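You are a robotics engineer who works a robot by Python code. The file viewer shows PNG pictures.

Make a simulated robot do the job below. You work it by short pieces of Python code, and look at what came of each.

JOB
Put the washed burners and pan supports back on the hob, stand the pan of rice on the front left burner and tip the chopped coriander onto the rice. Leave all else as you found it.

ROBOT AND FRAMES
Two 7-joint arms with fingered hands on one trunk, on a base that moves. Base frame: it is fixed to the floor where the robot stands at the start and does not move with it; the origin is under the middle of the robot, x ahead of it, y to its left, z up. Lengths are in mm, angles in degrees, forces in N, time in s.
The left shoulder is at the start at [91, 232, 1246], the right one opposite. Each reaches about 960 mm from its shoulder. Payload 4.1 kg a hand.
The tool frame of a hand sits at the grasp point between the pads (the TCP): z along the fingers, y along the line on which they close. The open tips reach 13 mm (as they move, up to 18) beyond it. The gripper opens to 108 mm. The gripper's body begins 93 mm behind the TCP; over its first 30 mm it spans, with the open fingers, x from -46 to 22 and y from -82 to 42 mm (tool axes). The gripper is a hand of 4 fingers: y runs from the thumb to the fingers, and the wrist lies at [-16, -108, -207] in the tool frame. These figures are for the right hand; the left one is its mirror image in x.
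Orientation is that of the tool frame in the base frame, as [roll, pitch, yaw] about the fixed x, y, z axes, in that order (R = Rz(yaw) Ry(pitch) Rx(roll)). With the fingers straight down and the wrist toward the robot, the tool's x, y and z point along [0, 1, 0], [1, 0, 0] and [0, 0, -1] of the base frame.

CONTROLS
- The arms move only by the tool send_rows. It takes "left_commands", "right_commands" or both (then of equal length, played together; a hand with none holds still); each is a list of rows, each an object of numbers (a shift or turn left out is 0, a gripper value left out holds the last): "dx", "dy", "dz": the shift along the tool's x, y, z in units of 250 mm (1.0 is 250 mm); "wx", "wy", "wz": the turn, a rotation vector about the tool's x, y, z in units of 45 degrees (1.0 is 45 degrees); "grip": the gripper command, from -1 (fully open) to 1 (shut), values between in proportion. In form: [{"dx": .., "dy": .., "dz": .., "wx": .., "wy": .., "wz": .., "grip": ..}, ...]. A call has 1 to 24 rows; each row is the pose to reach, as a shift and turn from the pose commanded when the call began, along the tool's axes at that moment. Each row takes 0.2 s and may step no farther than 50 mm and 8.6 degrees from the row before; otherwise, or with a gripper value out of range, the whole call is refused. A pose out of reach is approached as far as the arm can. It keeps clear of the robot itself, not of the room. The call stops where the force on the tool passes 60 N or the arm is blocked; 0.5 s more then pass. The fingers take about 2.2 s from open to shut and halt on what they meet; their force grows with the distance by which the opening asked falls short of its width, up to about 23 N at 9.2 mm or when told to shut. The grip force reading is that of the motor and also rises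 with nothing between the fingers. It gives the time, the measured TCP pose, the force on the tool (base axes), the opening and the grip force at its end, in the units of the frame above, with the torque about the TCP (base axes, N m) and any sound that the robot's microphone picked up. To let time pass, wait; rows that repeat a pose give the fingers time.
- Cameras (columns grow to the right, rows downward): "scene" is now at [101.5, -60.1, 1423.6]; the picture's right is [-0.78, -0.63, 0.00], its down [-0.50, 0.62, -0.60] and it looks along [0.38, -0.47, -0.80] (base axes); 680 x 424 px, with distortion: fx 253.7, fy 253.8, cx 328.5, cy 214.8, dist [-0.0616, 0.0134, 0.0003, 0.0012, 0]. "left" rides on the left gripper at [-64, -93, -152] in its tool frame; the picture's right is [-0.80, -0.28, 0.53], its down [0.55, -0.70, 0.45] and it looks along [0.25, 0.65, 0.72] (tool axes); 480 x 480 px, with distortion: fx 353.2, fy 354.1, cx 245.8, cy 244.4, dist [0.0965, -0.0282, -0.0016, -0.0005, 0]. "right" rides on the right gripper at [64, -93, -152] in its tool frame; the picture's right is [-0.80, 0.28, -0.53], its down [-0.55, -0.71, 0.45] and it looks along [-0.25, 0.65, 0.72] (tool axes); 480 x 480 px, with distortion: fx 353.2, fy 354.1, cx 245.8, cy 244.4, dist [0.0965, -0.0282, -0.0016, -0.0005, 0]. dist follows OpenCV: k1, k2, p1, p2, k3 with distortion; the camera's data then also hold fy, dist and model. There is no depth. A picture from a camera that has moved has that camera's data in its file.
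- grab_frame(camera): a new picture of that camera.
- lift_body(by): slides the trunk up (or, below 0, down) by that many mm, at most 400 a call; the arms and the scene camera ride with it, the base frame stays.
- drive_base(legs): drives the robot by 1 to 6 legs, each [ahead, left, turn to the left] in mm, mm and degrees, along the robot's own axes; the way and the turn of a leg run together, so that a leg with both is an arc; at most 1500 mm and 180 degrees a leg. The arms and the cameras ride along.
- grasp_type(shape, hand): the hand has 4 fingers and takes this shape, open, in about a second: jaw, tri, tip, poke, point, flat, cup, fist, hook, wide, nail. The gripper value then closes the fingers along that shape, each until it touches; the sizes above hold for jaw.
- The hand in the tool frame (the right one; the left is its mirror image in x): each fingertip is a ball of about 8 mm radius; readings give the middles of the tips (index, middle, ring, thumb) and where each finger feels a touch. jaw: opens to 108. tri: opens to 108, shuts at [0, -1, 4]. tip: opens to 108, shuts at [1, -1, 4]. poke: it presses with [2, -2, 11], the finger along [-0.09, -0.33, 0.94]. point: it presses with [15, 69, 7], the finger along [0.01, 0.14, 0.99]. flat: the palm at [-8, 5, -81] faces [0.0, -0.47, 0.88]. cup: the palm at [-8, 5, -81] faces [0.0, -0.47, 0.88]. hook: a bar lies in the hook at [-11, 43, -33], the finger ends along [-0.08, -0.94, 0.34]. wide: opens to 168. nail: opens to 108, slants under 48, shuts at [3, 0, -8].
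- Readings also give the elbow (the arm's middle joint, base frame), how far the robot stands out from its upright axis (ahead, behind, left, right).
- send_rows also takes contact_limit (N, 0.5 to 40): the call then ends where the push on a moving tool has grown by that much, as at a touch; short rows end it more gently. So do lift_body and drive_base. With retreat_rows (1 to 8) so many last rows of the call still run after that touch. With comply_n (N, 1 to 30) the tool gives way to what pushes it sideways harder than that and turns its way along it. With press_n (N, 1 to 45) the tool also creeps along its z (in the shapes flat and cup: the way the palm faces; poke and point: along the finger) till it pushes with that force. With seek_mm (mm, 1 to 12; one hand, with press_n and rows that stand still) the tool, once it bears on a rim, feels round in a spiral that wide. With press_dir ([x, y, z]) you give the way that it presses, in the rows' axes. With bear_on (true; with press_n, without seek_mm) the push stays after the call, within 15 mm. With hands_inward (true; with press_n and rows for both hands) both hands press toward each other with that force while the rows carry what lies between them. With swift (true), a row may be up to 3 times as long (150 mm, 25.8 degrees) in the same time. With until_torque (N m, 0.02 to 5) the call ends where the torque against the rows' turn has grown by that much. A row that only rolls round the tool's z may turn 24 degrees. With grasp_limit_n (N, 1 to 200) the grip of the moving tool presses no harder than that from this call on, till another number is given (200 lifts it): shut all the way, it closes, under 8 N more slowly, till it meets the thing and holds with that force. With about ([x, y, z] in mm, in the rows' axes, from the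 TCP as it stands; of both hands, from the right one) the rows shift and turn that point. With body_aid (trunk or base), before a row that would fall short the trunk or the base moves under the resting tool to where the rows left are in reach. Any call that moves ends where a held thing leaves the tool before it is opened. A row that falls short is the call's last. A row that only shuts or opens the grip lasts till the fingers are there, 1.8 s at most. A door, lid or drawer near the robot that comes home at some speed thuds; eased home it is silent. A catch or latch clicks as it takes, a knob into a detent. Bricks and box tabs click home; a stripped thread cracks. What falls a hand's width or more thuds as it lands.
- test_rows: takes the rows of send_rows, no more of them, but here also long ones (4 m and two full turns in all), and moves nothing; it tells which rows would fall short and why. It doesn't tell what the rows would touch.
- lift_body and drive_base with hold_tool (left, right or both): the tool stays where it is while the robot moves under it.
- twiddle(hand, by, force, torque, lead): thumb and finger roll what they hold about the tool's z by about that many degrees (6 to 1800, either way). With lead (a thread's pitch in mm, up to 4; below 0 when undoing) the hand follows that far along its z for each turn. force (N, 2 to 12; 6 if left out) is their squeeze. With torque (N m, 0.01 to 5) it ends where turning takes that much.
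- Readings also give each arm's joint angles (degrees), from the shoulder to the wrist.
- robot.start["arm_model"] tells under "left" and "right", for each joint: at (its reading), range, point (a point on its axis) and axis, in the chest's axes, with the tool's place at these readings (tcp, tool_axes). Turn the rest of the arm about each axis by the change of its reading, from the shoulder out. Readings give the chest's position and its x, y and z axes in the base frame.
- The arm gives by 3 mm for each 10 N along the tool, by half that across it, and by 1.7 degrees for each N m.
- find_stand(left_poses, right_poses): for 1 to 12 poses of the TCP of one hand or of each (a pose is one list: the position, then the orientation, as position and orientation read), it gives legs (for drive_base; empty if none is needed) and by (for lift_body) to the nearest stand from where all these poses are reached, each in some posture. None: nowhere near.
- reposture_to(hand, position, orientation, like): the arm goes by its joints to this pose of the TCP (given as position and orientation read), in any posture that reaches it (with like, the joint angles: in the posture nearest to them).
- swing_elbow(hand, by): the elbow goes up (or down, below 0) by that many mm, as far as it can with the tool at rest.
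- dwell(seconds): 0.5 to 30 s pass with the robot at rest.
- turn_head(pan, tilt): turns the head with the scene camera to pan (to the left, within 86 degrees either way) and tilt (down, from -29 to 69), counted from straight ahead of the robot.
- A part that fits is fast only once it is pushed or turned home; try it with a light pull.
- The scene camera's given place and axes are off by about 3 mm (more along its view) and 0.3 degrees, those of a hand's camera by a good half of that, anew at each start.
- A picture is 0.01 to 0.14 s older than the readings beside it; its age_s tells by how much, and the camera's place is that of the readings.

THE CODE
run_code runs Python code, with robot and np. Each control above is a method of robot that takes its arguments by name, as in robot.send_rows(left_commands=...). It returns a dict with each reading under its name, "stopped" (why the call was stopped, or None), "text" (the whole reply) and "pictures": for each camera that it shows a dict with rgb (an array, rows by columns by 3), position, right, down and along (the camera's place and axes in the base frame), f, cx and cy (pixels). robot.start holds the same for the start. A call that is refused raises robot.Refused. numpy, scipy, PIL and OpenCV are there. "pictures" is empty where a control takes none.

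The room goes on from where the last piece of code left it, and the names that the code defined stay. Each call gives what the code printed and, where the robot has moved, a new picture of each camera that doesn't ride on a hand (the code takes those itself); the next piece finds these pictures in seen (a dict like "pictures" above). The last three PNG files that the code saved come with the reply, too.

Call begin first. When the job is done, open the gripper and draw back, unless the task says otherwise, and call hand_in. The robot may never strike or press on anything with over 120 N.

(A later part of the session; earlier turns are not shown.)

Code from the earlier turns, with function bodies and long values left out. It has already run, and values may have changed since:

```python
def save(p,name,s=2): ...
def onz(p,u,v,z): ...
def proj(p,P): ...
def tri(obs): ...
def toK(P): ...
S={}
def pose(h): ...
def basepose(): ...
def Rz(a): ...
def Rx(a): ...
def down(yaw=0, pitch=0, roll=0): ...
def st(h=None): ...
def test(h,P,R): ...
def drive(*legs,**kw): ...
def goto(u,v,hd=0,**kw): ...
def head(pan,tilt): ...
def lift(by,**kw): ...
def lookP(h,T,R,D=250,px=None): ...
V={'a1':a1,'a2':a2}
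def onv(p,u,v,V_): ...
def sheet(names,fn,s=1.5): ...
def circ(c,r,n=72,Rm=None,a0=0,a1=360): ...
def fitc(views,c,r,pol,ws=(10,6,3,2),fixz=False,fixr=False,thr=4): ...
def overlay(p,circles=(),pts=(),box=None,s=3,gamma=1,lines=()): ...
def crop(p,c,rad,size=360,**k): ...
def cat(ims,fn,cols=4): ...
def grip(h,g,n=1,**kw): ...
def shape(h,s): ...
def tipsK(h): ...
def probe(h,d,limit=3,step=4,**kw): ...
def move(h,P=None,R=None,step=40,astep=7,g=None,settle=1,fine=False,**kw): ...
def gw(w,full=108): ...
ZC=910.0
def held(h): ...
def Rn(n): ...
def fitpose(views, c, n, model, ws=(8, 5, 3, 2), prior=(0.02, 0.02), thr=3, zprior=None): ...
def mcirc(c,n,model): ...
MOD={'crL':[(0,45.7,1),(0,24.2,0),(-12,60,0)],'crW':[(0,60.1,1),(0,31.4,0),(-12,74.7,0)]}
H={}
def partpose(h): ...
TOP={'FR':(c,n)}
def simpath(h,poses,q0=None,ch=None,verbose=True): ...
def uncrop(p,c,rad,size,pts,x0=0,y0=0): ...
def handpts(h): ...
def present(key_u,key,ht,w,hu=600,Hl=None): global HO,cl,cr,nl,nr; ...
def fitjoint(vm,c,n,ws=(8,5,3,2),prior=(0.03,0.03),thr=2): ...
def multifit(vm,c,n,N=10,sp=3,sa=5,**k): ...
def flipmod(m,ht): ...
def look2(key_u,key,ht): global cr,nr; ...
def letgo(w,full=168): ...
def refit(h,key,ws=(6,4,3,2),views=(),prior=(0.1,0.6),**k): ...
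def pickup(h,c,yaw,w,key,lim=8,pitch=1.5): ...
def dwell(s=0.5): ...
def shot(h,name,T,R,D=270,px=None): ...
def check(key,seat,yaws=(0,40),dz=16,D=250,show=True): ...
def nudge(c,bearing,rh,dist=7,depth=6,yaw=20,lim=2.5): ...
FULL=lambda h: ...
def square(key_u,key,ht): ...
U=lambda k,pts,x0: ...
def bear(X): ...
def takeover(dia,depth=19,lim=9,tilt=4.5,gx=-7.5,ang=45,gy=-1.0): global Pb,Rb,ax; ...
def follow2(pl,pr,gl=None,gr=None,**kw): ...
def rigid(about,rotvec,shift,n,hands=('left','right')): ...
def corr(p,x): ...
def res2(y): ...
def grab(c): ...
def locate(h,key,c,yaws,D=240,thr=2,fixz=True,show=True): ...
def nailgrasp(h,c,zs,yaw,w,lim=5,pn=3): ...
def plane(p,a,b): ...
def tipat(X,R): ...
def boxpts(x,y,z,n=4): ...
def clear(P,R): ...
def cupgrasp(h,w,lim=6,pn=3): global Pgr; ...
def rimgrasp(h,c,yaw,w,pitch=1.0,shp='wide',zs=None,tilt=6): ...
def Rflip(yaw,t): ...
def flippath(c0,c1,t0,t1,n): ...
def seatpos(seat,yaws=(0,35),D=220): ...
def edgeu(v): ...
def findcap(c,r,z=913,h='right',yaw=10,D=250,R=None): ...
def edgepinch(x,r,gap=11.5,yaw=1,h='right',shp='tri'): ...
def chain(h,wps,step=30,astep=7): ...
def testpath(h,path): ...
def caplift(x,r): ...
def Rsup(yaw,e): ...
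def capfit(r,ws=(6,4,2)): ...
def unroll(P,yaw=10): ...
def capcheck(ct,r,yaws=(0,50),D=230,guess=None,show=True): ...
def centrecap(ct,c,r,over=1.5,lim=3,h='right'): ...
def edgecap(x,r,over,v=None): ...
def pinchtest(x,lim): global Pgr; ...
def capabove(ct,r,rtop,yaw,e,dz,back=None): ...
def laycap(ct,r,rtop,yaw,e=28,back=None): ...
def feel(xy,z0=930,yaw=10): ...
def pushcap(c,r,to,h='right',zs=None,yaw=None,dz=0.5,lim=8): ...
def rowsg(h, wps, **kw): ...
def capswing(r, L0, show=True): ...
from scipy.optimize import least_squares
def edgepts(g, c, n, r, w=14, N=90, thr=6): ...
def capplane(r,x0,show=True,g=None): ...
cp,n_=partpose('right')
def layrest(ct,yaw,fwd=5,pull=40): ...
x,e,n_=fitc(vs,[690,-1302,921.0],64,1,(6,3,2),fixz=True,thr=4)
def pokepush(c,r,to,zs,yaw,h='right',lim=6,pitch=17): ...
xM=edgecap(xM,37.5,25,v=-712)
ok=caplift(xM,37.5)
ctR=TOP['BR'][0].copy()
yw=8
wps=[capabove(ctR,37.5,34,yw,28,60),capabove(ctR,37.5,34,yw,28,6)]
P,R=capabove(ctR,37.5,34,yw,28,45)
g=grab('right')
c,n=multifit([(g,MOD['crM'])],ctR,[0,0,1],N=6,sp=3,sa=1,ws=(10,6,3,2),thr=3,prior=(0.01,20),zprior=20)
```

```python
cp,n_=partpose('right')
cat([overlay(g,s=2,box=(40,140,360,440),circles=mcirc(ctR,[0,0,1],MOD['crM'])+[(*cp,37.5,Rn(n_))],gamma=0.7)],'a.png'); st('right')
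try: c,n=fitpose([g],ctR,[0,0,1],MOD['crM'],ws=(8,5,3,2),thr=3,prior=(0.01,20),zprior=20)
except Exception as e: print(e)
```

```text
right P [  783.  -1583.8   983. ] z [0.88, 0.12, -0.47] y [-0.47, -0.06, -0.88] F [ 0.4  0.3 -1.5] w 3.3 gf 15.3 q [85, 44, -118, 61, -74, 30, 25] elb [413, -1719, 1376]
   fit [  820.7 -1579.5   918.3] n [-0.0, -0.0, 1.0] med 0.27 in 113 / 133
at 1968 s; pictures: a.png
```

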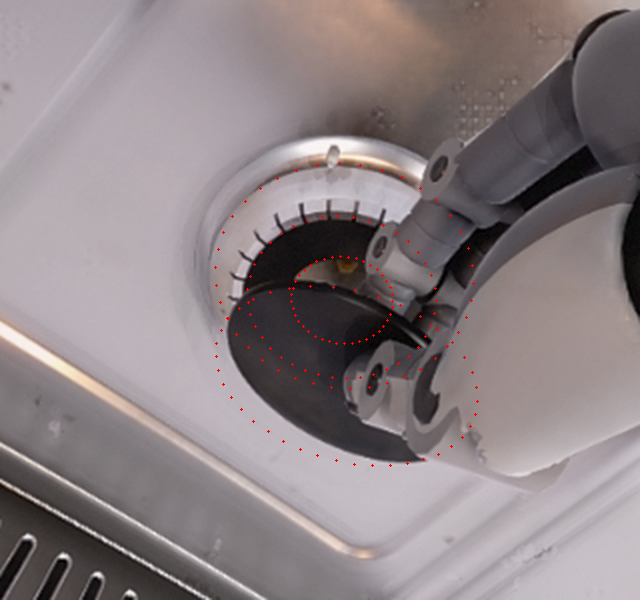

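```python
ctR=np.array([820.2,-1579.3,918.0])
P,R=capabove(ctR,37.5,34,yw,28,16,back=4); move('right',P,R,step=8,fine=True)
layrest(ctR,yw,fwd=0,pull=31)
dwell(0.6); print(toK(S['right_mean force']),S['right_touch'])
```

```text
STOPPED: stopped in row 7 (right hand): the force on the tool changed by as much as was asked; the commanded pose now l
right w 2.2 gf 16.6 F [-1.2  1.1  1.8] tipsZ [931.8 934.1 978.4 948.8] touch [[10.4, 3.9, 4.0], [-10.1, 0.4, 3.5], None, [0.0, -2.8, 3.0]]
balls above top [13.8 16.1]
right w 12.4 gf 0.0 F [-0.  -0.4  1.7] tipsZ [932.2 934.8 982.9 956.1] touch [None, [-10.5, 32.4, -0.8], None, None]
balls above top [14.2 16.8]
right w 10.5 gf 0.0 F [ 0.4 -1.  -0.7] tipsZ [932.5 932.5 981.9 957.5] touch None
[-0.2  0.2  0.1] None
at 1977 s; pictures: scene, b.png
```

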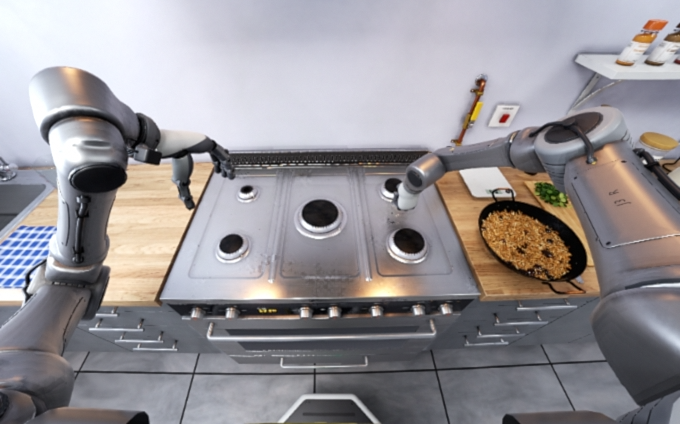

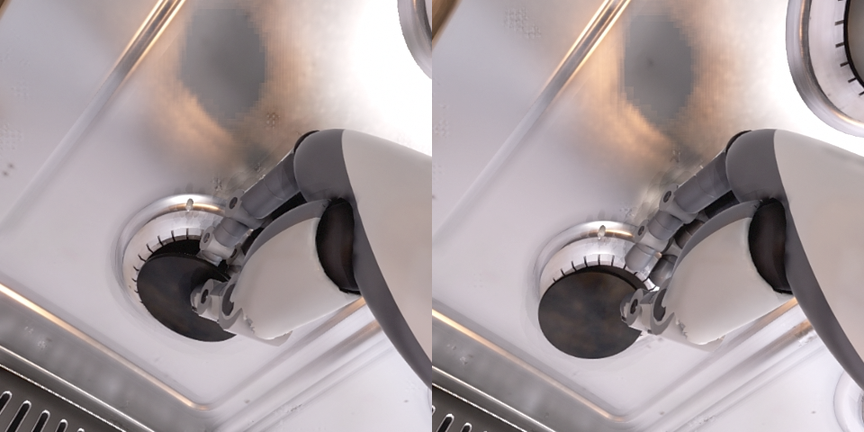

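```python
d=Rz(yw)@[1.,0,0]
move('right',pose('right')[0]-d*12+[0,0,80],step=15)
goto(-150,-1330); st('right')
P0,R0=pose('right'); P=np.array([560,-1580,1060.])
wps=[(P0*0.5+P*0.5,down(10,40)@Rz(-95)),(P,down(10,15))]
simpath('right',wps)
print(testpath('right',chain('right',wps,30,8)))
```

```text
right P [  636.2 -1579.1  1025.3] z [0.88, 0.12, -0.47] y [-0.46, -0.07, -0.88] F [ 0.5 -0.3  0.4] w 10.5 gf 0.0 q [91, 50, -120, 72, -78, 30, 32] elb [278, -1732, 1423]
   right min margin 37 bad 0 [58, 60, -74, 69, -41, 40, 50] elb [203, -1829, 1289]
   right min margin 33 bad 0 [77, 68, -107, 107, 8, -36, 104] elb [200, -1842, 1386]
True
at 1980 s; pictures: scene
```

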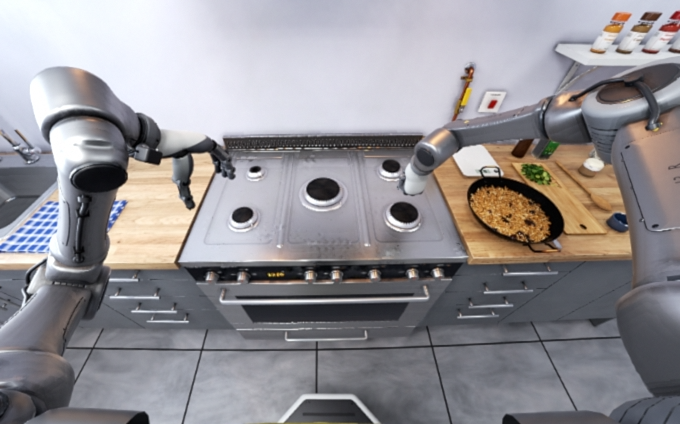

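```python
unroll(P)
goto(0,-1330)
c,n=capcheck(ctR,37.5,yaws=(0,45),D=240); st('right')
```

```text
right P [  561.3 -1578.5  1062.3] z [0.25, 0.04, -0.97] y [0.95, 0.17, 0.26] F [ 1.1 -0.1  0.2] w 10.5 gf 0.0 q [73, 68, -101, 108, 11, -38, 99] elb [191, -1850, 1372]
   > right hand out of reach, approached as far as the arm can : row 7 (row 7: the arm is stretched; short by 5.0 mm and 3.0 degrees)
   off by [-0.4 -1.3 -2.2] 3.4
   mfit [  823.7 -1578.7   923.4] [-0.246, 0.095, 0.965] 113 138
   mfit [  823.7 -1578.7   923.3] [-0.244, 0.093, 0.965] 112 139
offset [3.5 0.6 5.4] tilt 15.3 bearing 159.0
right P [  842.9 -1654.3   969.3] z [-0.0, -0.0, -1.0] y [0.75, 0.66, -0.0] F [ 0.2  1.1 -0.9] w 10.4 gf 0.1 q [69, 31, -56, 23, 102, -54, -50] elb [448, -1666, 1273]
at 1993 s; pictures: scene, a.png
```

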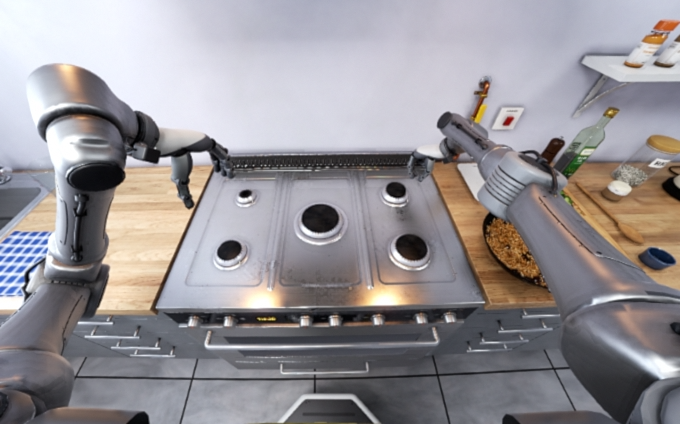

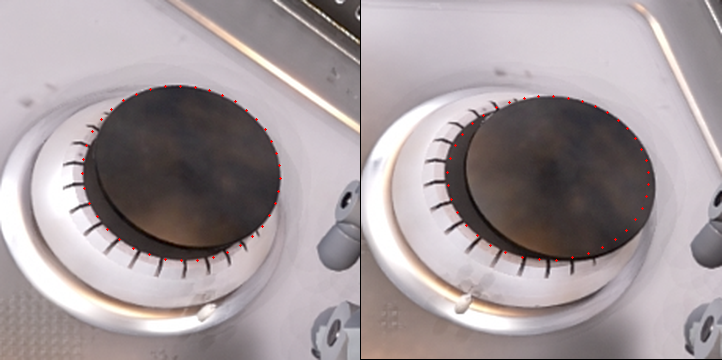

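```python
vs=[V['t0'],V['t1']]; rad=37.5*1.7+15
p0=uncrop(vs[0],ctR,rad,360,[(96,155),(115,110),(170,86),(230,103),(268,140),(279,185),(262,225),(215,246),(160,238),(112,200)])
p1=uncrop(vs[1],ctR,rad,360,[(467,170),(487,120),(548,96),(610,115),(647,155),(654,200),(630,243),(580,258),(520,243),(478,205)],x0=360)
print(p0[:2])
def f(x):
    n=np.array([x[3],x[4],1.]); n/=np.linalg.norm(n); o=[]
    for v,E in zip(vs,(p0,p1)):
        uv=proj(v,circ(x[:3],37.5,1440,Rn(n))); o+=list(np.linalg.norm(np.array(E)[:,None]-uv[None],axis=2).min(1))
    return np.array(o)
s=least_squares(f,np.r_[ctR+[6,-4,7],-0.1,0.05],diff_step=None,x_scale=[1,1,1,.02,.02]); print(s.x[:3]-ctR,np.round(s.x[3:],3).tolist(),np.abs(s.fun).mean())
cR=s.x[:3]
```

```text
[[ 72.5 227. ]
 [ 84.6 198.4]]
[10.7 -0.   2.8] [-0.022, 0.004] 0.6933409370772005
at 1993 s; pictures: none, as the robot has not moved
```

```python
move('right',[720,-1620,1060],down(10,0)); lift(-50); goto(25,-1340)
centrecap(ctR,cR,37.5,over=1.0,lim=3)
c,n=capcheck(ctR,37.5,yaws=(0,40),D=245); st('right')
```

```text
off by [-3.6  2.8  0.8] 0.1
push from bearing 0 by 10.7
right w 107.0 gf 0.0 F [0.4 0.1 0.8] tipsZ [ 924.2  922.4 1000.5  951. ] touch None
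short by 0.8508802708355988
   mfit [  821.1 -1581.    919.4] [-0.084, 0.042, 0.996] 126 178
   mfit [  821.1 -1581.1   919.5] [-0.086, 0.04, 0.996] 125 177
offset [ 0.9 -1.7  1.4] tilt 5.4 bearing 153.0
right P [  834.6 -1656.1   975.8] z [-0.0, 0.01, -1.0] y [0.76, 0.64, 0.0] F [0.2 0.9 0.2] w 107.0 gf 0.2 q [67, 52, -70, 64, 99, -45, -21] elb [424, -1791, 1259]
at 2013 s; pictures: scene, a.png
```

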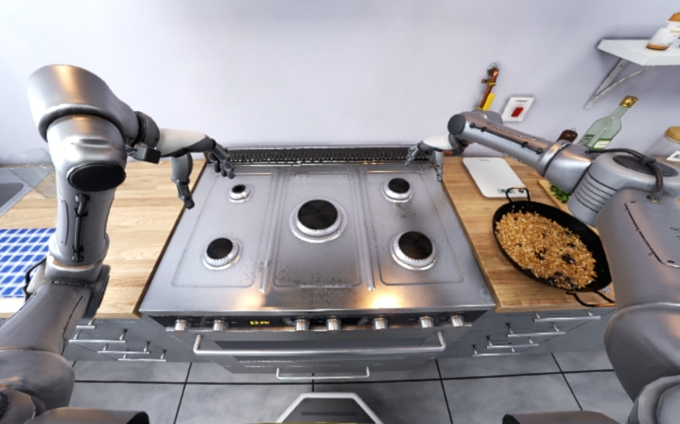

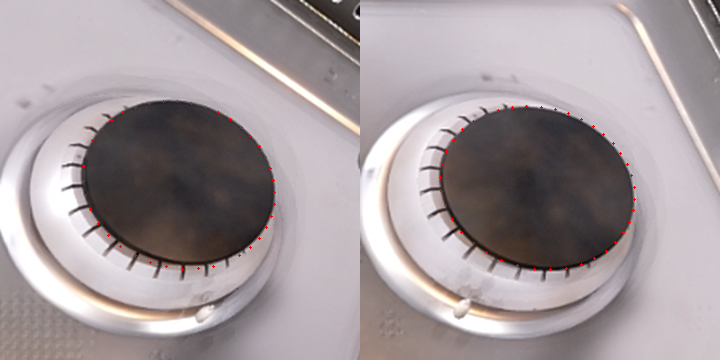

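```python
for b in (0,120,240):
    print(b,feel(ctR[:2]+25*np.array([np.cos(np.radians(b)),np.sin(np.radians(b))]),z0=934))
c,n=capcheck(ctR,37.5,yaws=(-15,40),D=230)
```

```text
STOPPED: stopped in row 11 (right hand): the force on the tool changed by as much as was asked; the commanded pose now 
0 (np.float64(933.0), np.float64(931.6))
   STOPPED: stopped in row 11 (right hand): the force on the tool changed by as much as was asked; the commanded pose now 
120 (np.float64(931.9), np.float64(930.4))
   STOPPED: stopped in row 9 (right hand): the force on the tool changed by as much as was asked; the commanded pose now l
240 (np.float64(932.5), np.float64(934.0))
   mfit [  822.  -1582.6   920.1] [-0.064, 0.052, 0.997] 158 180
   mfit [  822.1 -1582.6   920. ] [-0.064, 0.052, 0.997] 158 180
offset [ 1.8 -3.3  2.1] tilt 4.7 bearing 141.0
at 2043 s; pictures: scene, a.png
```

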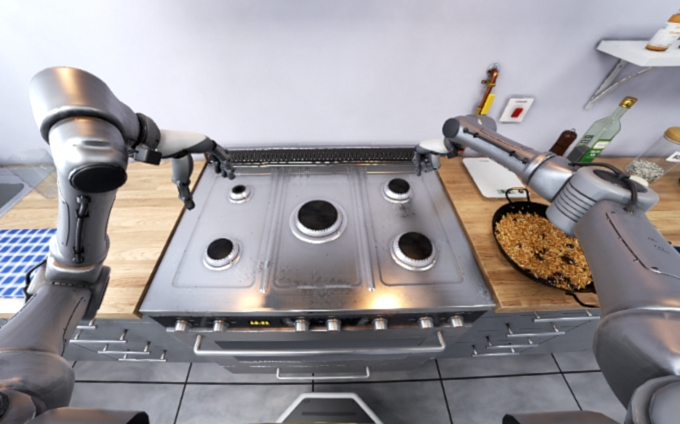

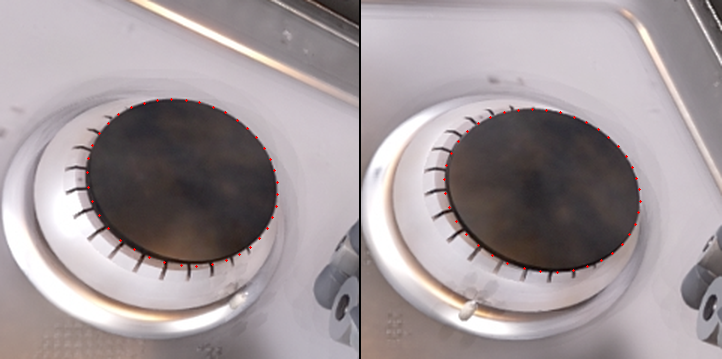

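```python
def pokecentre(ct,c,r,over=1.0,lim=3,yaw=10,h='right',dz=5.0):
    c=np.array(c[:2]); d=ct[:2]-c; L=np.linalg.norm(d); d/=L; print('push toward',np.degrees(np.arctan2(d[1],d[0])).round(),'by',L.round(1))
    if S[h+'_shape']!='poke': shape(h,'poke'); dwell(1)
    R=down(yaw,17); tp=np.mean([np.array(S[h+'_fingertips'])[0]],0); rho=r+7.7
    P=np.array([*(c-d*(rho+7)),ct[2]+dz])-R@tp
    move(h,P+[0,0,35],R); r_=move(h,P,R,step=8,fine=True,contact_limit=2.5)
    if not r_['stopped']:
        P1=np.array([*(ct[:2]+d*over-d*rho),ct[2]+dz])-R@tp
        move(h,P1,R,step=2.5,contact_limit=lim,settle=2); held(h); print('short by',(P1-pose(h)[0])[:2]@d)
    move(h,pose(h)[0]+[-d[0]*4,-d[1]*4,0],R,settle=0); move(h,pose(h)[0]+[0,0,45],R,step=12)
pokecentre(ctR,c,37.5,over=1.5)
c,n=capcheck(ctR,37.5,yaws=(-15,40),D=230)
```

```text
push toward 119.0 by 3.7
right w 0.0 gf 0.1 F [-0.4  0.   0.5] tipsZ [923.4 972.9 981.4 967.4] touch None
short by 0.8748338123765932
   mfit [  821.3 -1579.3   918.9] [-0.018, -0.006, 1.0] 163 176
   mfit [  821.3 -1579.3   918.9] [-0.018, -0.006, 1.0] 163 176
offset [ 1.1 -0.   0.9] tilt 1.1 bearing -161.0
at 2054 s; pictures: scene, a.png
```

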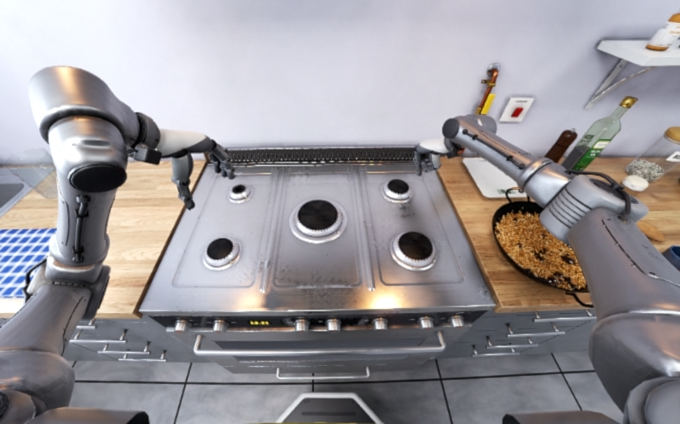

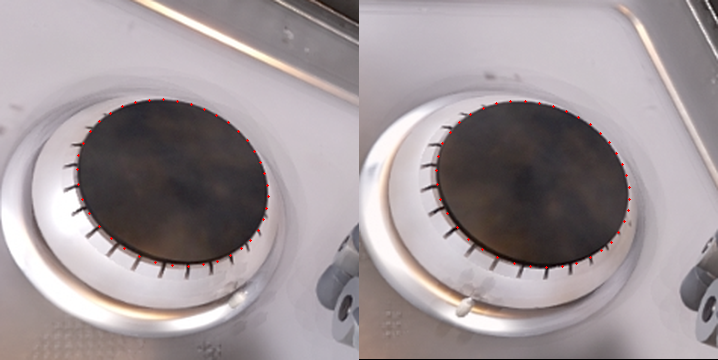

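```python
print(MOD['crL'])
move('right',[700,-1640,1020],down(10)); goto(-130,-1340); lift(40)
ctF=TOP['FR'][0].copy()
c,n=capcheck(ctF,48.5,yaws=(-15,40),D=250)
vs=[V['t0'],V['t1']]
x,e,n_=fitc(vs,[c[0],c[1],920.5],48.5,1,(8,5,3,2),fixz=True,thr=4); print('cap',x,e,n_)
rr=MOD['crL'][-1][1]
x2,e,n_=fitc(vs,[ctF[0],ctF[1],906.5],rr,0,(4,3,2),fixz=True,thr=3); print('crown rim',x2,e,n_)
cat([crop(v,ctF,95,400,circles=[x,x2],gamma=0.7) for v in vs],'a.png')
```

```text
[(0, 45.7, 1), (0, 24.2, 0), (-12, 60, 0)]
   mfit [  571.3 -1585.7   920.5] [-0.012, -0.016, 1.0] 160 178
   mfit [  571.3 -1585.7   920.6] [-0.012, -0.015, 1.0] 160 178
offset [ 2.2 -2.4  1.4] tilt 1.1 bearing -127.0
cap [  571.5 -1585.6   920.5    48.7] 0.25 177
crown rim [  570.  -1584.8   906.5    60.1] 0.45 116
at 2064 s; pictures: scene, a.png
```

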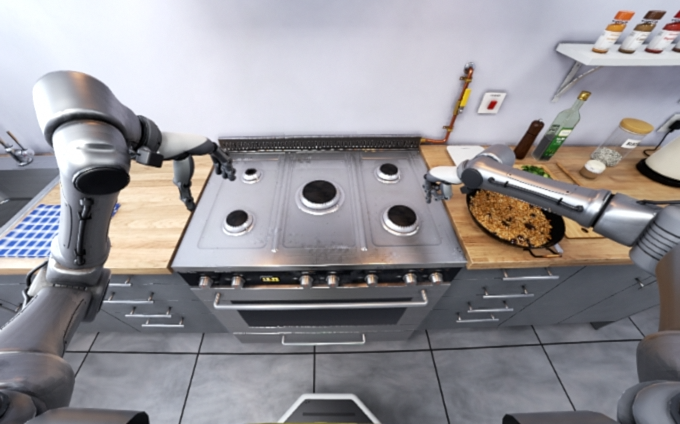

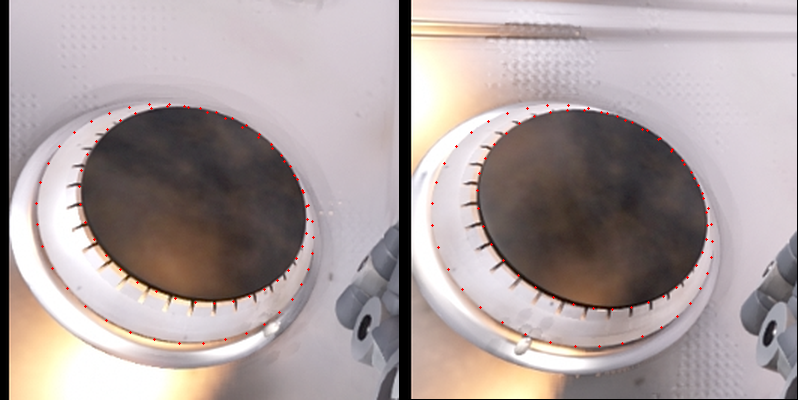

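```python
b=basepose()
move('right',[b[0]+560,b[1]-270,1150],down(25))
move('left',[b[0]+570,b[1]+120,1170],down(0))
st()
goto(-200,-300); head(35,45); dwell(); V['s_sink']=grab('scene'); st()
save(V['s_sink'],'a.png')
```

```text
left P [  438.2 -1220.   1169.5] z [-0.0, 0.0, -1.0] y [1.0, 0.0, -0.0] F [0.3 0.1 0. ] w 89.1 gf 0.0 q [54, 42, -46, 134, 41, -110, 78] elb [260, -908, 1216]
right P [  430.6 -1612.7  1153. ] z [-0.01, 0.0, -1.0] y [0.9, 0.43, -0.0] F [1.  0.6 0. ] w 0.0 gf 0.1 q [52, 84, -55, 135, 61, -57, 47] elb [107, -1928, 1368]
base [ -130.5 -1340.      0.2] chest z 1345.1 out [646.0, 289.0, 505.0, 663.0] t 2067.7
left P [ 370.6 -167.3 1170. ] z [-0.0, 0.0, -1.0] y [1.0, 0.0, -0.0] F [-0.2  0.4  0.1] w 89.1 gf 0.1 q [54, 42, -46, 134, 41, -110, 78] elb [195, 143, 1217]
right P [ 365.2 -559.6 1152. ] z [-0.01, 0.0, -1.0] y [0.9, 0.43, -0.01] F [-0.5 -0.7 -0.3] w 0.0 gf 0.1 q [52, 84, -55, 135, 61, -57, 47] elb [41, -874, 1369]
base [-196.9 -285.8   -0.1] chest z 1345.1 out [647.0, 289.0, 505.0, 663.0] t 2075.2
at 2075 s; pictures: scene, a.png
```

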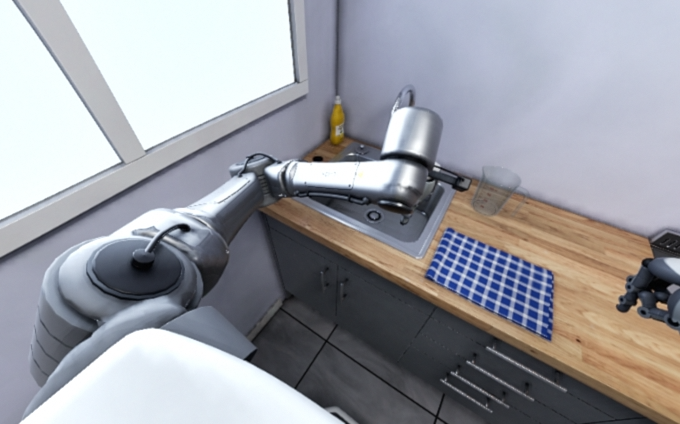

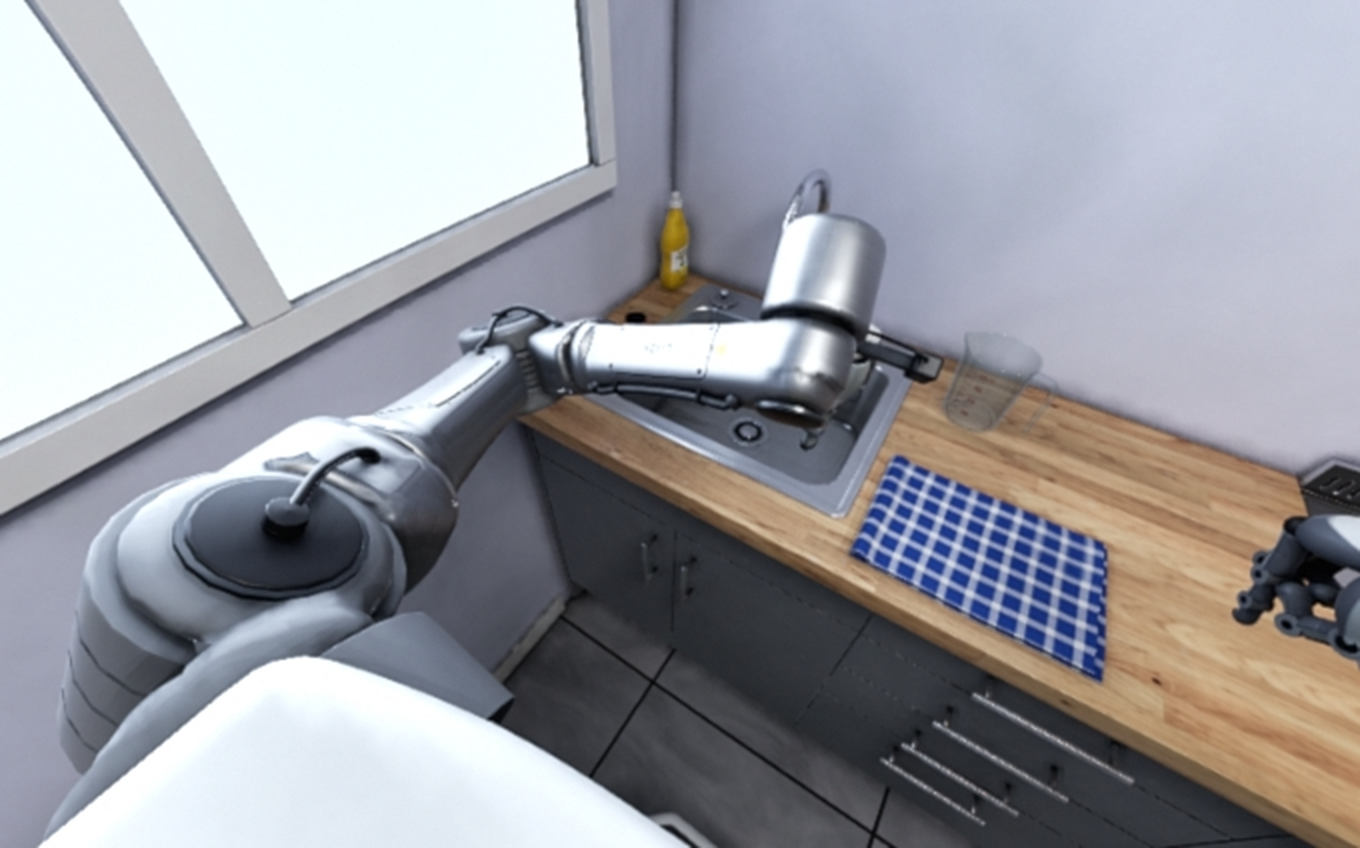

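```python
T=np.array([718,380,913.])
for yw_,pit,D in ((35,15,480),(50,15,450),(20,15,480)):
    R=down(yw_,pit); P=lookP('left',T,R,D); print(P,test('left',P,R)[:120]); simpath('left',[(P,R)])
```

```text
[ 492.   311.  1114.4] every row is in reach
left fingertips at the last pose, as now bent (base frame): [[392.0, 495.0, 1122.0], [378.0, 507.0
   left min margin 9 bad 0 [39, 81, -51, 98, 31, -58, 82] elb [23, 312, 1316]
[ 532.2  271.4 1094.1] every row is in reach
left fingertips at the last pose, as now bent (base frame): [[433.0, 480.0, 1102.0], [417.0, 487.0
   left min margin 10 bad 0 [50, 69, -60, 91, 28, -75, 94] elb [97, 271, 1290]
[ 481.8  371.8 1114.4] every row is in reach
left fingertips at the last pose, as now bent (base frame): [[370.0, 539.0, 1122.0], [359.0, 553.0
   left min margin 8 bad 0 [31, 85, -45, 90, 44, -36, 59] elb [-12, 323, 1330]
at 2075 s; pictures: scene
```

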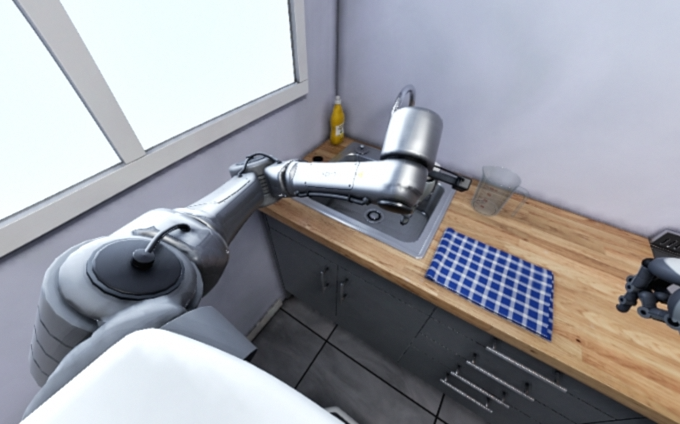

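```python
for i,(P,R) in enumerate([([430,0,1130],down(45,15)),([520,130,1080],down(65,15))]):
    q,w=simpath('left',[(P,R)]); move('left',P,R); dwell(); V['cs%d'%i]=grab('left'); st('left')
sheet(['cs0','cs1'],'a.png',1.5)
```

```text
left min margin 4 bad 0 [64, 59, -74, 126, 32, -111, 119] elb [171, 213, 1306]
left P [ 431.     1.8 1129.4] z [0.18, 0.18, -0.97] y [0.68, 0.69, 0.26] F [ 0.2 -0.2  0.3] w 89.1 gf 0.1 q [64, 60, -74, 127, 33, -112, 119] elb [167, 216, 1307]
   left min margin 8 bad 0 [67, 59, -81, 97, 38, -99, 121] elb [178, 206, 1313]
left P [ 518.8  129.8 1078.5] z [0.11, 0.23, -0.97] y [0.41, 0.87, 0.26] F [ 0.1 -0.7 -0.1] w 89.1 gf 0.0 q [62, 58, -74, 98, 34, -102, 118] elb [171, 209, 1293]
at 2080 s; pictures: scene, a.png
```

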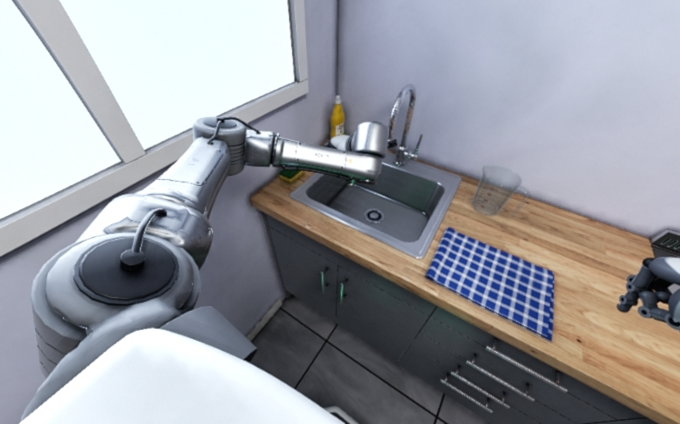

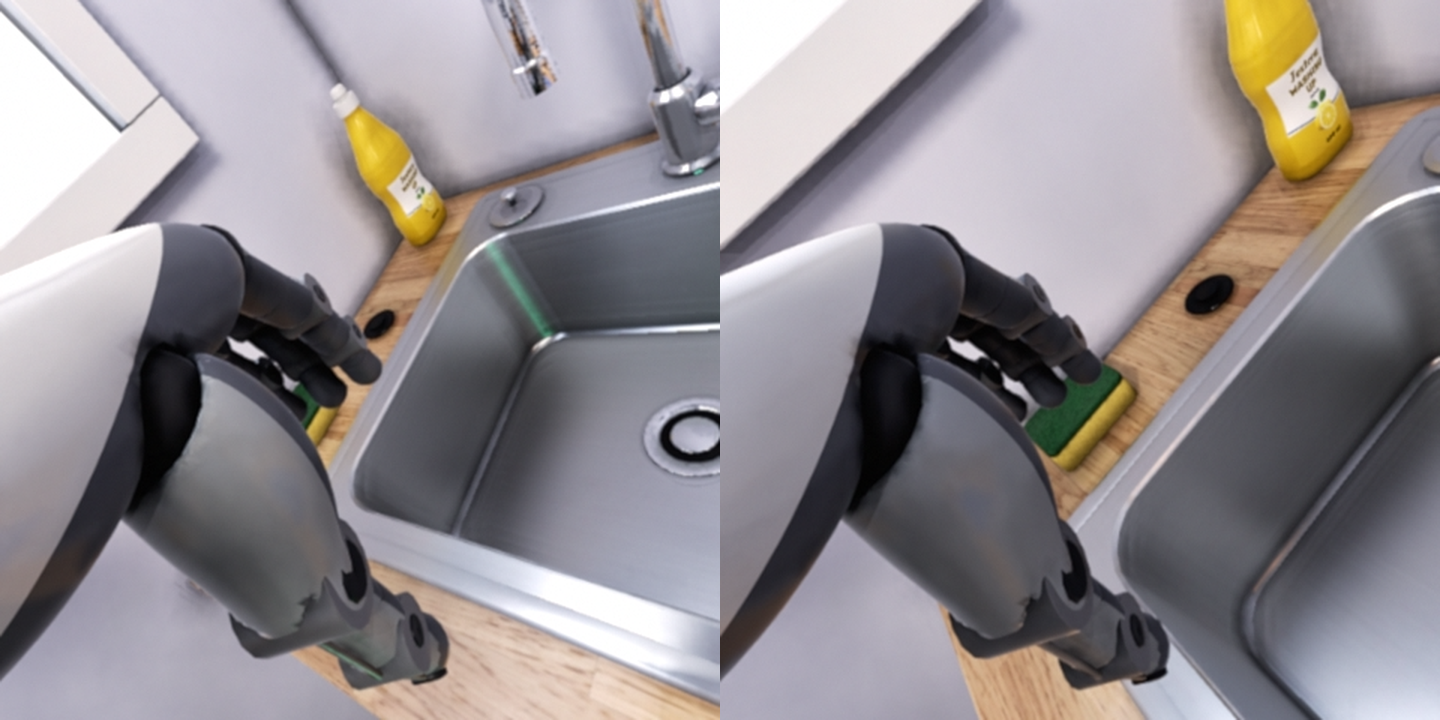

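```python
a,b_=V['cs0'],V['cs1']; f0=lambda x,y:(x/1.5-0.5,y/1.5-0.5); f1=lambda x,y:((x-720)/1.5-0.5,y/1.5-0.5)
print('cap',onz(a,*f0(379,324),913),onz(b_,*f1(1209,294),913))
print('wall',[onz(b_,*f1(*p),910) for p in ((1105,360),(1190,258),(1268,172))])
print('rim outer',[onz(b_,*f1(*p),910) for p in ((1070,522),(1200,372),(1300,250),(1405,122))])
print('basin',[onz(b_,*f1(*p),913) for p in ((1130,510),(1250,360),(1360,230))])
print('sponge',[onz(b_,*f1(*p),910) for p in ((1068,472),(1138,398))],[onz(b_,*f1(*p),940) for p in ((1105,360),(1125,378),(1060,455))])
sc=grab('scene')
print('spout',tri([(a,*f0(540,90)),(sc,388,152)]))
x,e,n_=fitc([a,b_],[718,380,913],26,1,(14,8,4,2),fixz=True,thr=4); print(x,e,n_); xS=x
cat([crop(a,x[:3],70,400,circles=[x],gamma=0.5),crop(b_,x[:3],70,400,circles=[x],gamma=0.5),overlay(sc,box=(340,70,460,190),s=3.33)],'a.png')
```

```text
cap [712.6 379.8 913. ] [710.7 378.1 913. ]
wall [array([605.7, 440.5, 910. ]), array([750.3, 450.4, 910. ]), array([878.7, 449.6, 910. ])]
rim outer [array([473.6, 319. , 910. ]), array([636.4, 318.7, 910. ]), array([777.6, 325.9, 910. ]), array([934.4, 334.8, 910. ])]
basin [array([513.4, 274.3, 913. ]), array([661.3, 281. , 913. ]), array([801.6, 284.3, 913. ])]
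sponge [array([499.7, 363.6, 910. ]), array([589.5, 358.2, 910. ])] [array([597.1, 394. , 940. ]), array([591.7, 351.7, 940. ]), array([506.9, 348.1, 940. ])]
spout (array([ 581.7,   -8.3, 1159.2]), [13.1, 13.1])
[710.6 378.1 913.   25.3] 0.85 99
at 2080 s; pictures: a.png
```

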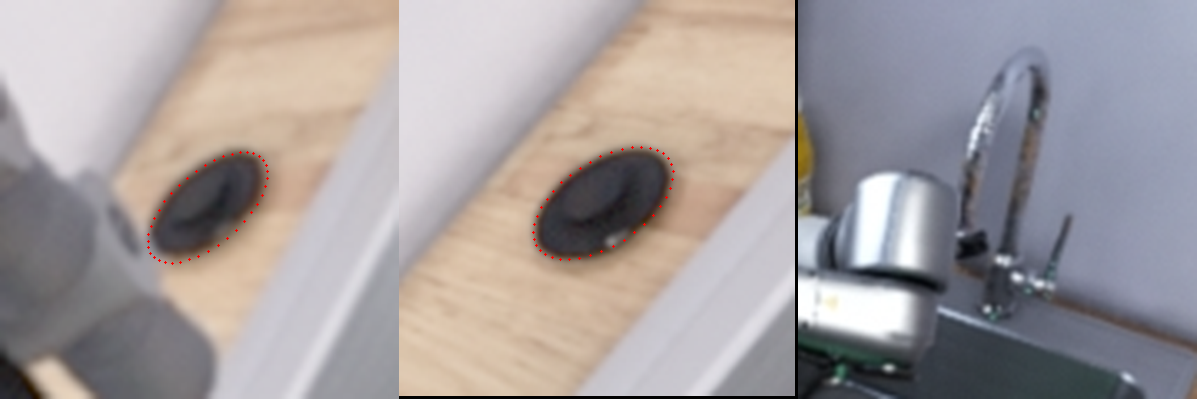

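```python
tb=onz(a,*f0(690,160),913); print('tap base',tb, onz(sc,399,165,913))
print('spout tip',onv(a,*f0(540,90),tb[1]))
shape('left','nail'); grip('left',gw(62),3); dwell(1); print(S['left_fingertips'],S['left_grip_width'])
A=handpts('left')
for yw_,rl in ((15,0),(15,8),(15,-8),(25,8),(5,8)):
    R=down(yw_,0,rl); X=np.array([710.6,378.1,915])+A@R.T; print(yw_,rl,'max v',X[:,1].max().round(),A[X[:,1].argmax()],'z axis',R[:,2].round(2).tolist())
```

```text
tap base [901.6  63.6 913. ] [883.5  51.1 913. ]
spout tip [ 724.3   63.6 1109.8]
[[-1.2, 30.6, 0.4], [9.4, -2.1, -63.4], [26.4, -3.9, -71.3], [1.8, -31.3, -1.0]] 66.0
15 0 max v 440.0 [ 51.  50. -75.] z axis [0.0, 0.0, -1.0]
15 8 max v 430.0 [ 51.  50. -75.] z axis [-0.04, 0.13, -0.99]
15 -8 max v 451.0 [  51.   42. -100.] z axis [0.04, -0.13, -0.99]
25 8 max v 436.0 [ 51.  50. -75.] z axis [-0.06, 0.13, -0.99]
5 8 max v 422.0 [ 51.  50. -75.] z axis [-0.01, 0.14, -0.99]
at 2084 s; pictures: scene
```

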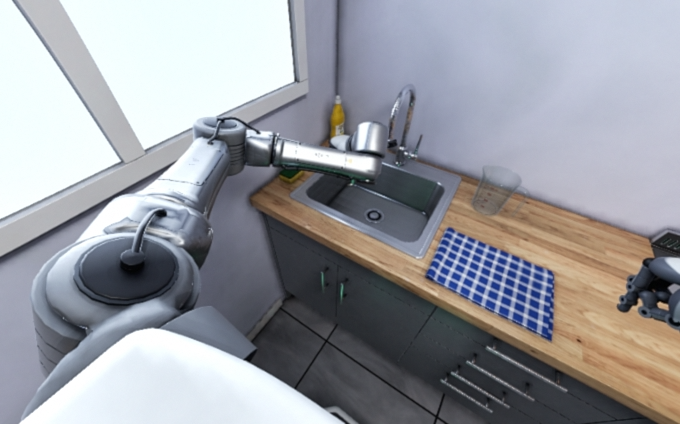

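```python
move('left',[500,220,1060],down(30,5)); st('left')
r=drive([215,0,0],hold_tool='left'); st()
Rg=down(12,0,6); c=xS[:3]
wps=[([600,300,1010],down(20,0,6)),(c+[0,-30,70],Rg),(c+[0,0,40],Rg),(c+[0,0,8],Rg)]
simpath('left',wps)
```

```text
left P [ 499.2  218.  1062.4] z [0.07, 0.04, -1.0] y [0.86, 0.5, 0.09] F [ 0.2 -0.3 -0.2] w 65.9 gf 7.3 q [54, 78, -72, 100, 39, -58, 86] elb [68, 288, 1339]
left P [ 499.1  218.7 1060.8] z [0.07, 0.04, -1.0] y [0.86, 0.5, 0.09] F [-0.3  0.7 -0.6] w 65.8 gf 7.1 q [34, 104, -73, 134, 19, -54, 110] elb [133, 327, 1431]
right P [ 578.2 -558.  1153.6] z [-0.01, 0.0, -1.0] y [0.9, 0.43, -0.01] F [-1.2 -0.5  0.2] w 0.0 gf 0.1 q [52, 84, -55, 135, 61, -56, 47] elb [256, -878, 1370]
base [  20.3 -282.9    0. ] chest z 1348.8 out [615.0, 289.0, 692.0, 661.0] t 2091.9
   left min margin 19 bad 0 [40, 90, -72, 106, 38, -44, 76] elb [198, 327, 1361]
   left min margin 47 bad 0 [50, 74, -74, 75, 59, -34, 43] elb [285, 290, 1309]
   left min margin 64 bad 0 [48, 71, -74, 66, 65, -30, 35] elb [295, 281, 1289]
   left min margin 60 bad 0 [46, 68, -74, 62, 64, -27, 34] elb [301, 272, 1266]
at 2092 s; pictures: scene
```

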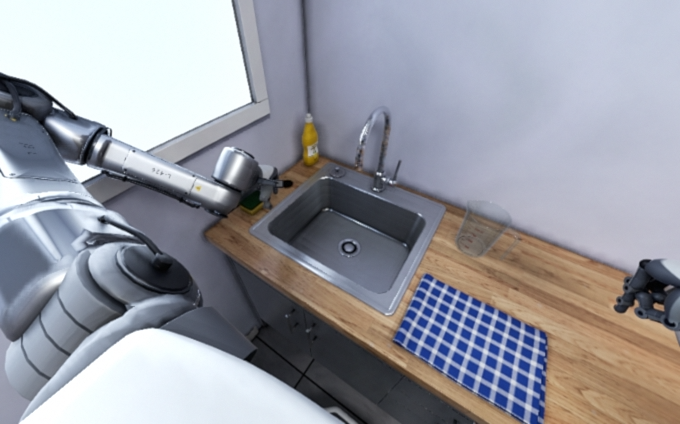

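```python
r=drive([0,-50,0],hold_tool='left'); st()
ims=[]
for w in (75,55,48,40):
    grip('left',gw(w),3,grasp_limit_n=20); dwell(0.6); print(w,S['left_grip_width'],S['left_grip_force'],S['left_fingertips'],S['left_touch'])
    ims.append(overlay(grab('left'),s=1.3,box=(100,170,340,450),gamma=0.7))
cat(ims,'a.png')
```

```text
left P [ 499.1  219.2 1060.4] z [0.07, 0.04, -1.0] y [0.86, 0.5, 0.09] F [-0.1  0.9  1. ] w 65.8 gf 6.9 q [32, 108, -73, 128, 18, -44, 109] elb [118, 273, 1449]
right P [ 578.1 -607.3 1151.8] z [-0.01, 0.0, -1.0] y [0.9, 0.43, -0.01] F [ 1.  -0.7 -0.4] w 0.0 gf 0.1 q [52, 84, -55, 135, 61, -56, 47] elb [257, -925, 1369]
base [  16.9 -330.7    0.2] chest z 1349.9 out [615.0, 289.0, 686.0, 661.0] t 2094.2
75 77.5 0.0 [[-0.1, 44.7, 4.0], [9.4, -3.9, -50.8], [26.8, -8.3, -59.5], [4.1, -45.4, 3.1]] None
55 54.4 0.0 [[0.6, 34.7, -4.0], [9.4, -3.9, -50.8], [26.8, -8.3, -59.5], [2.7, -35.1, -5.8]] None
48 46.9 0.1 [[-1.0, 31.2, -7.8], [9.4, -3.9, -50.8], [26.6, -6.4, -59.3], [2.2, -32.2, -8.9]] None
40 40.3 0.1 [[-1.1, 27.5, -8.7], [9.6, -4.5, -51.3], [27.1, -8.1, -60.1], [2.1, -27.5, -8.4]] None
at 2101 s; pictures: scene, a.png
```

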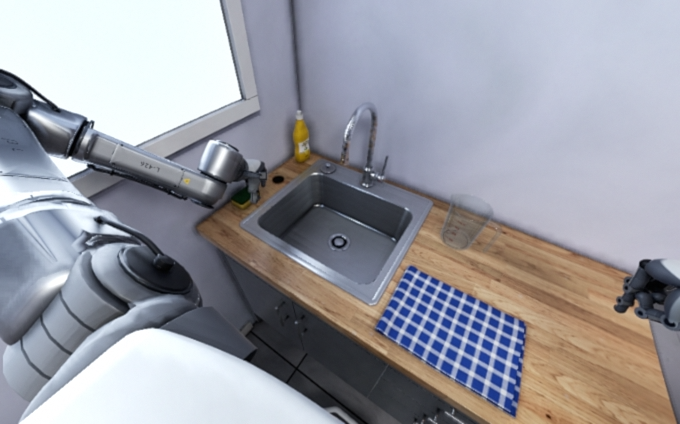

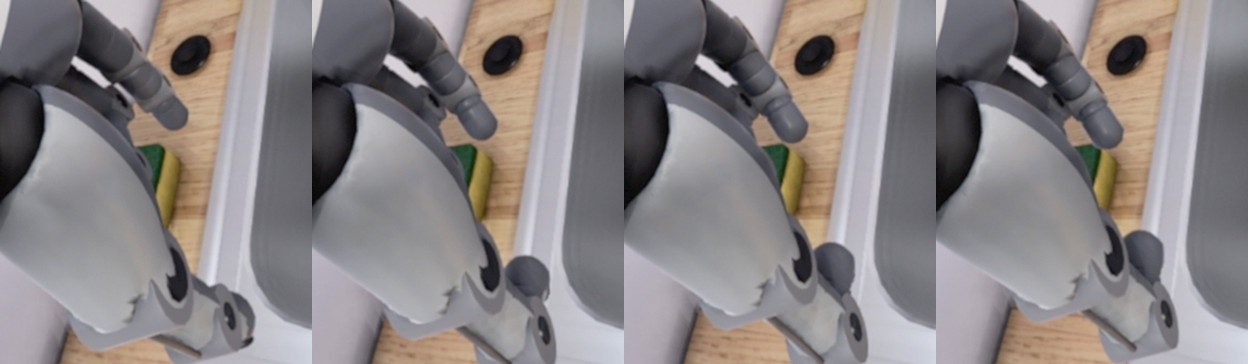

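```python
def leftwall(h,P,R):
    X=P+handpts(h)@R.T; return (447+(X[:,0]-750)*0.019-X[:,1]).min()
grip('left',gw(54),3)
print([leftwall('left',np.array(P,float),R).round() for P,R in wps])
move('left',*wps[0]); st('left')
move('left',c+[-20,-25,75],Rg); dwell(); V['cs2']=grab('left')
move('left',c+[0,0,45],Rg,fine=True); dwell(); V['cs3']=grab('left'); st('left')
x,e,n_=fitc([V['cs2'],V['cs3']],[710.6,378.1,913],25.3,1,(14,8,4,2),fixz=True,thr=4); print(x,e,n_); xS=x
cat([overlay(V['cs3'],s=1,circles=[x],gamma=0.7),crop(V['cs2'],x[:3],45,480,circles=[x],gamma=0.5),crop(V['cs3'],x[:3],45,480,circles=[x],gamma=0.5)],'a.png')
```

```text
[np.float64(87.0), np.float64(47.0), np.float64(17.0), np.float64(17.0)]
left P [ 599.7  300.5 1011.8] z [-0.03, 0.1, -0.99] y [0.94, 0.34, 0.0] F [ 0.4 -0.6  0.3] w 53.5 gf 0.1 q [41, 92, -74, 100, 42, -36, 71] elb [192, 275, 1375]
left P [711.4 377.8 957.6] z [-0.01, 0.11, -0.99] y [0.98, 0.21, 0.01] F [0.1 0.4 0.3] w 53.5 gf 0.0 q [53, 70, -81, 56, 83, -25, 19] elb [308, 221, 1302]
[710.7 377.7 913.   25.4] 0.24 121
at 2109 s; pictures: scene, a.png
```

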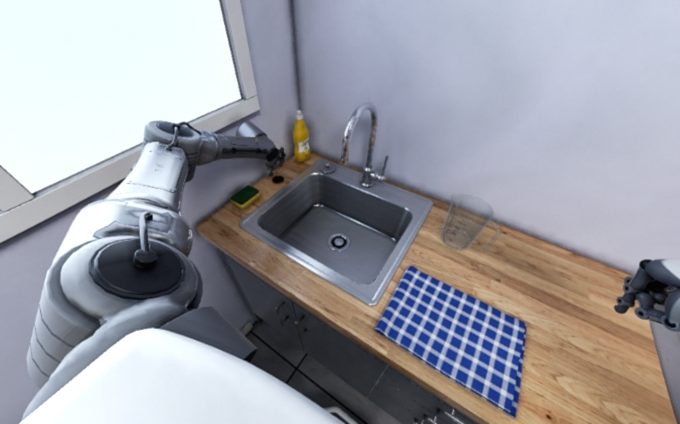

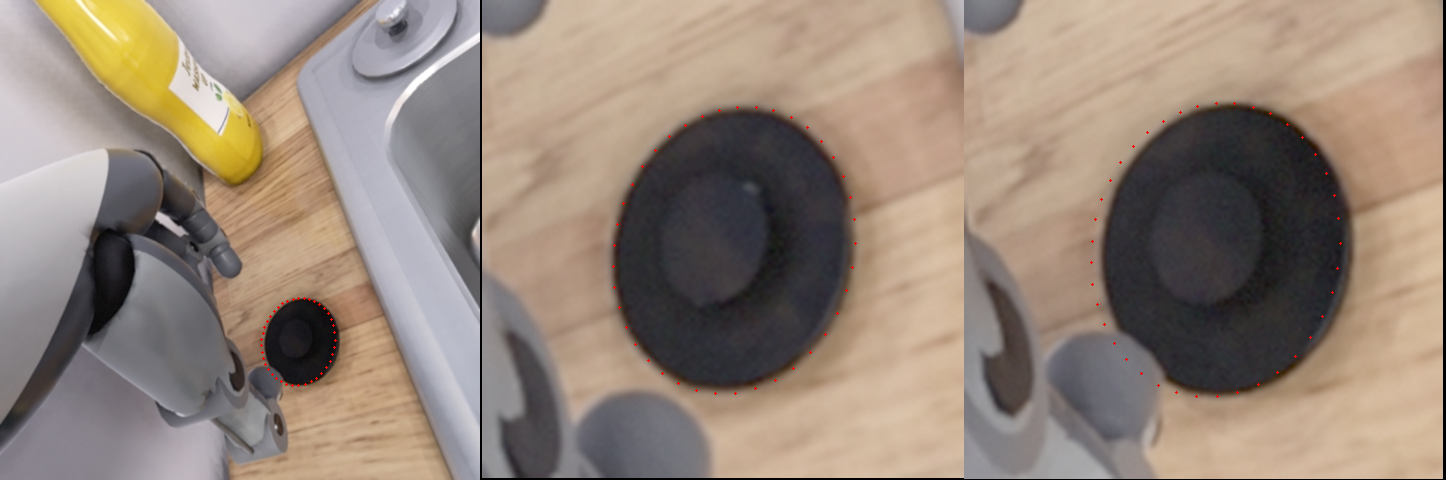

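```python
h='left'
x,e,n_=fitc([V['cs3']],[710.7,375.5,912.5],25.3,1,(8,4,2),fixz=True,thr=4); print(x,e,n_)
xS=np.array([x[0],0.7*x[1]+0.3*377.7,912.5,25.3])
tp=np.array(S['left_fingertips']); dz=tp[0,2]-tp[3,2]; pit=np.degrees(dz/69.); print('pitch',pit)
Rg=down(12,pit,6); gc=tp[[0,3]].mean(0); gc[0]=0.7
Pg=np.array([xS[0],xS[1],ZC+8])-Rg@gc
move(h,Pg+[0,0,14],Rg,fine=True,step=10); probe(h,[0,0,-20],2,2); held(h); print(tipsK(h)[[0,3]]-[xS[0],xS[1],910])
cat([overlay(grab(h),s=1.6,box=(130,190,400,460),gamma=0.7)],'a.png')
```

```text
[710.  375.7 912.5  25.3] 0.17 84
pitch 1.2455604241974418
   STOPPED: stopped in row 7 (left hand): the force on the tool changed by as much as was asked; the commanded pose now li
left w 53.4 gf 0.1 F [-0.4 -0.4 -0.2] tipsZ [921.  967.5 978.1 921.3] touch None
[[ 33.8   7.4  11. ]
 [-35.1  -4.6  11.3]]
at 2113 s; pictures: scene, a.png
```

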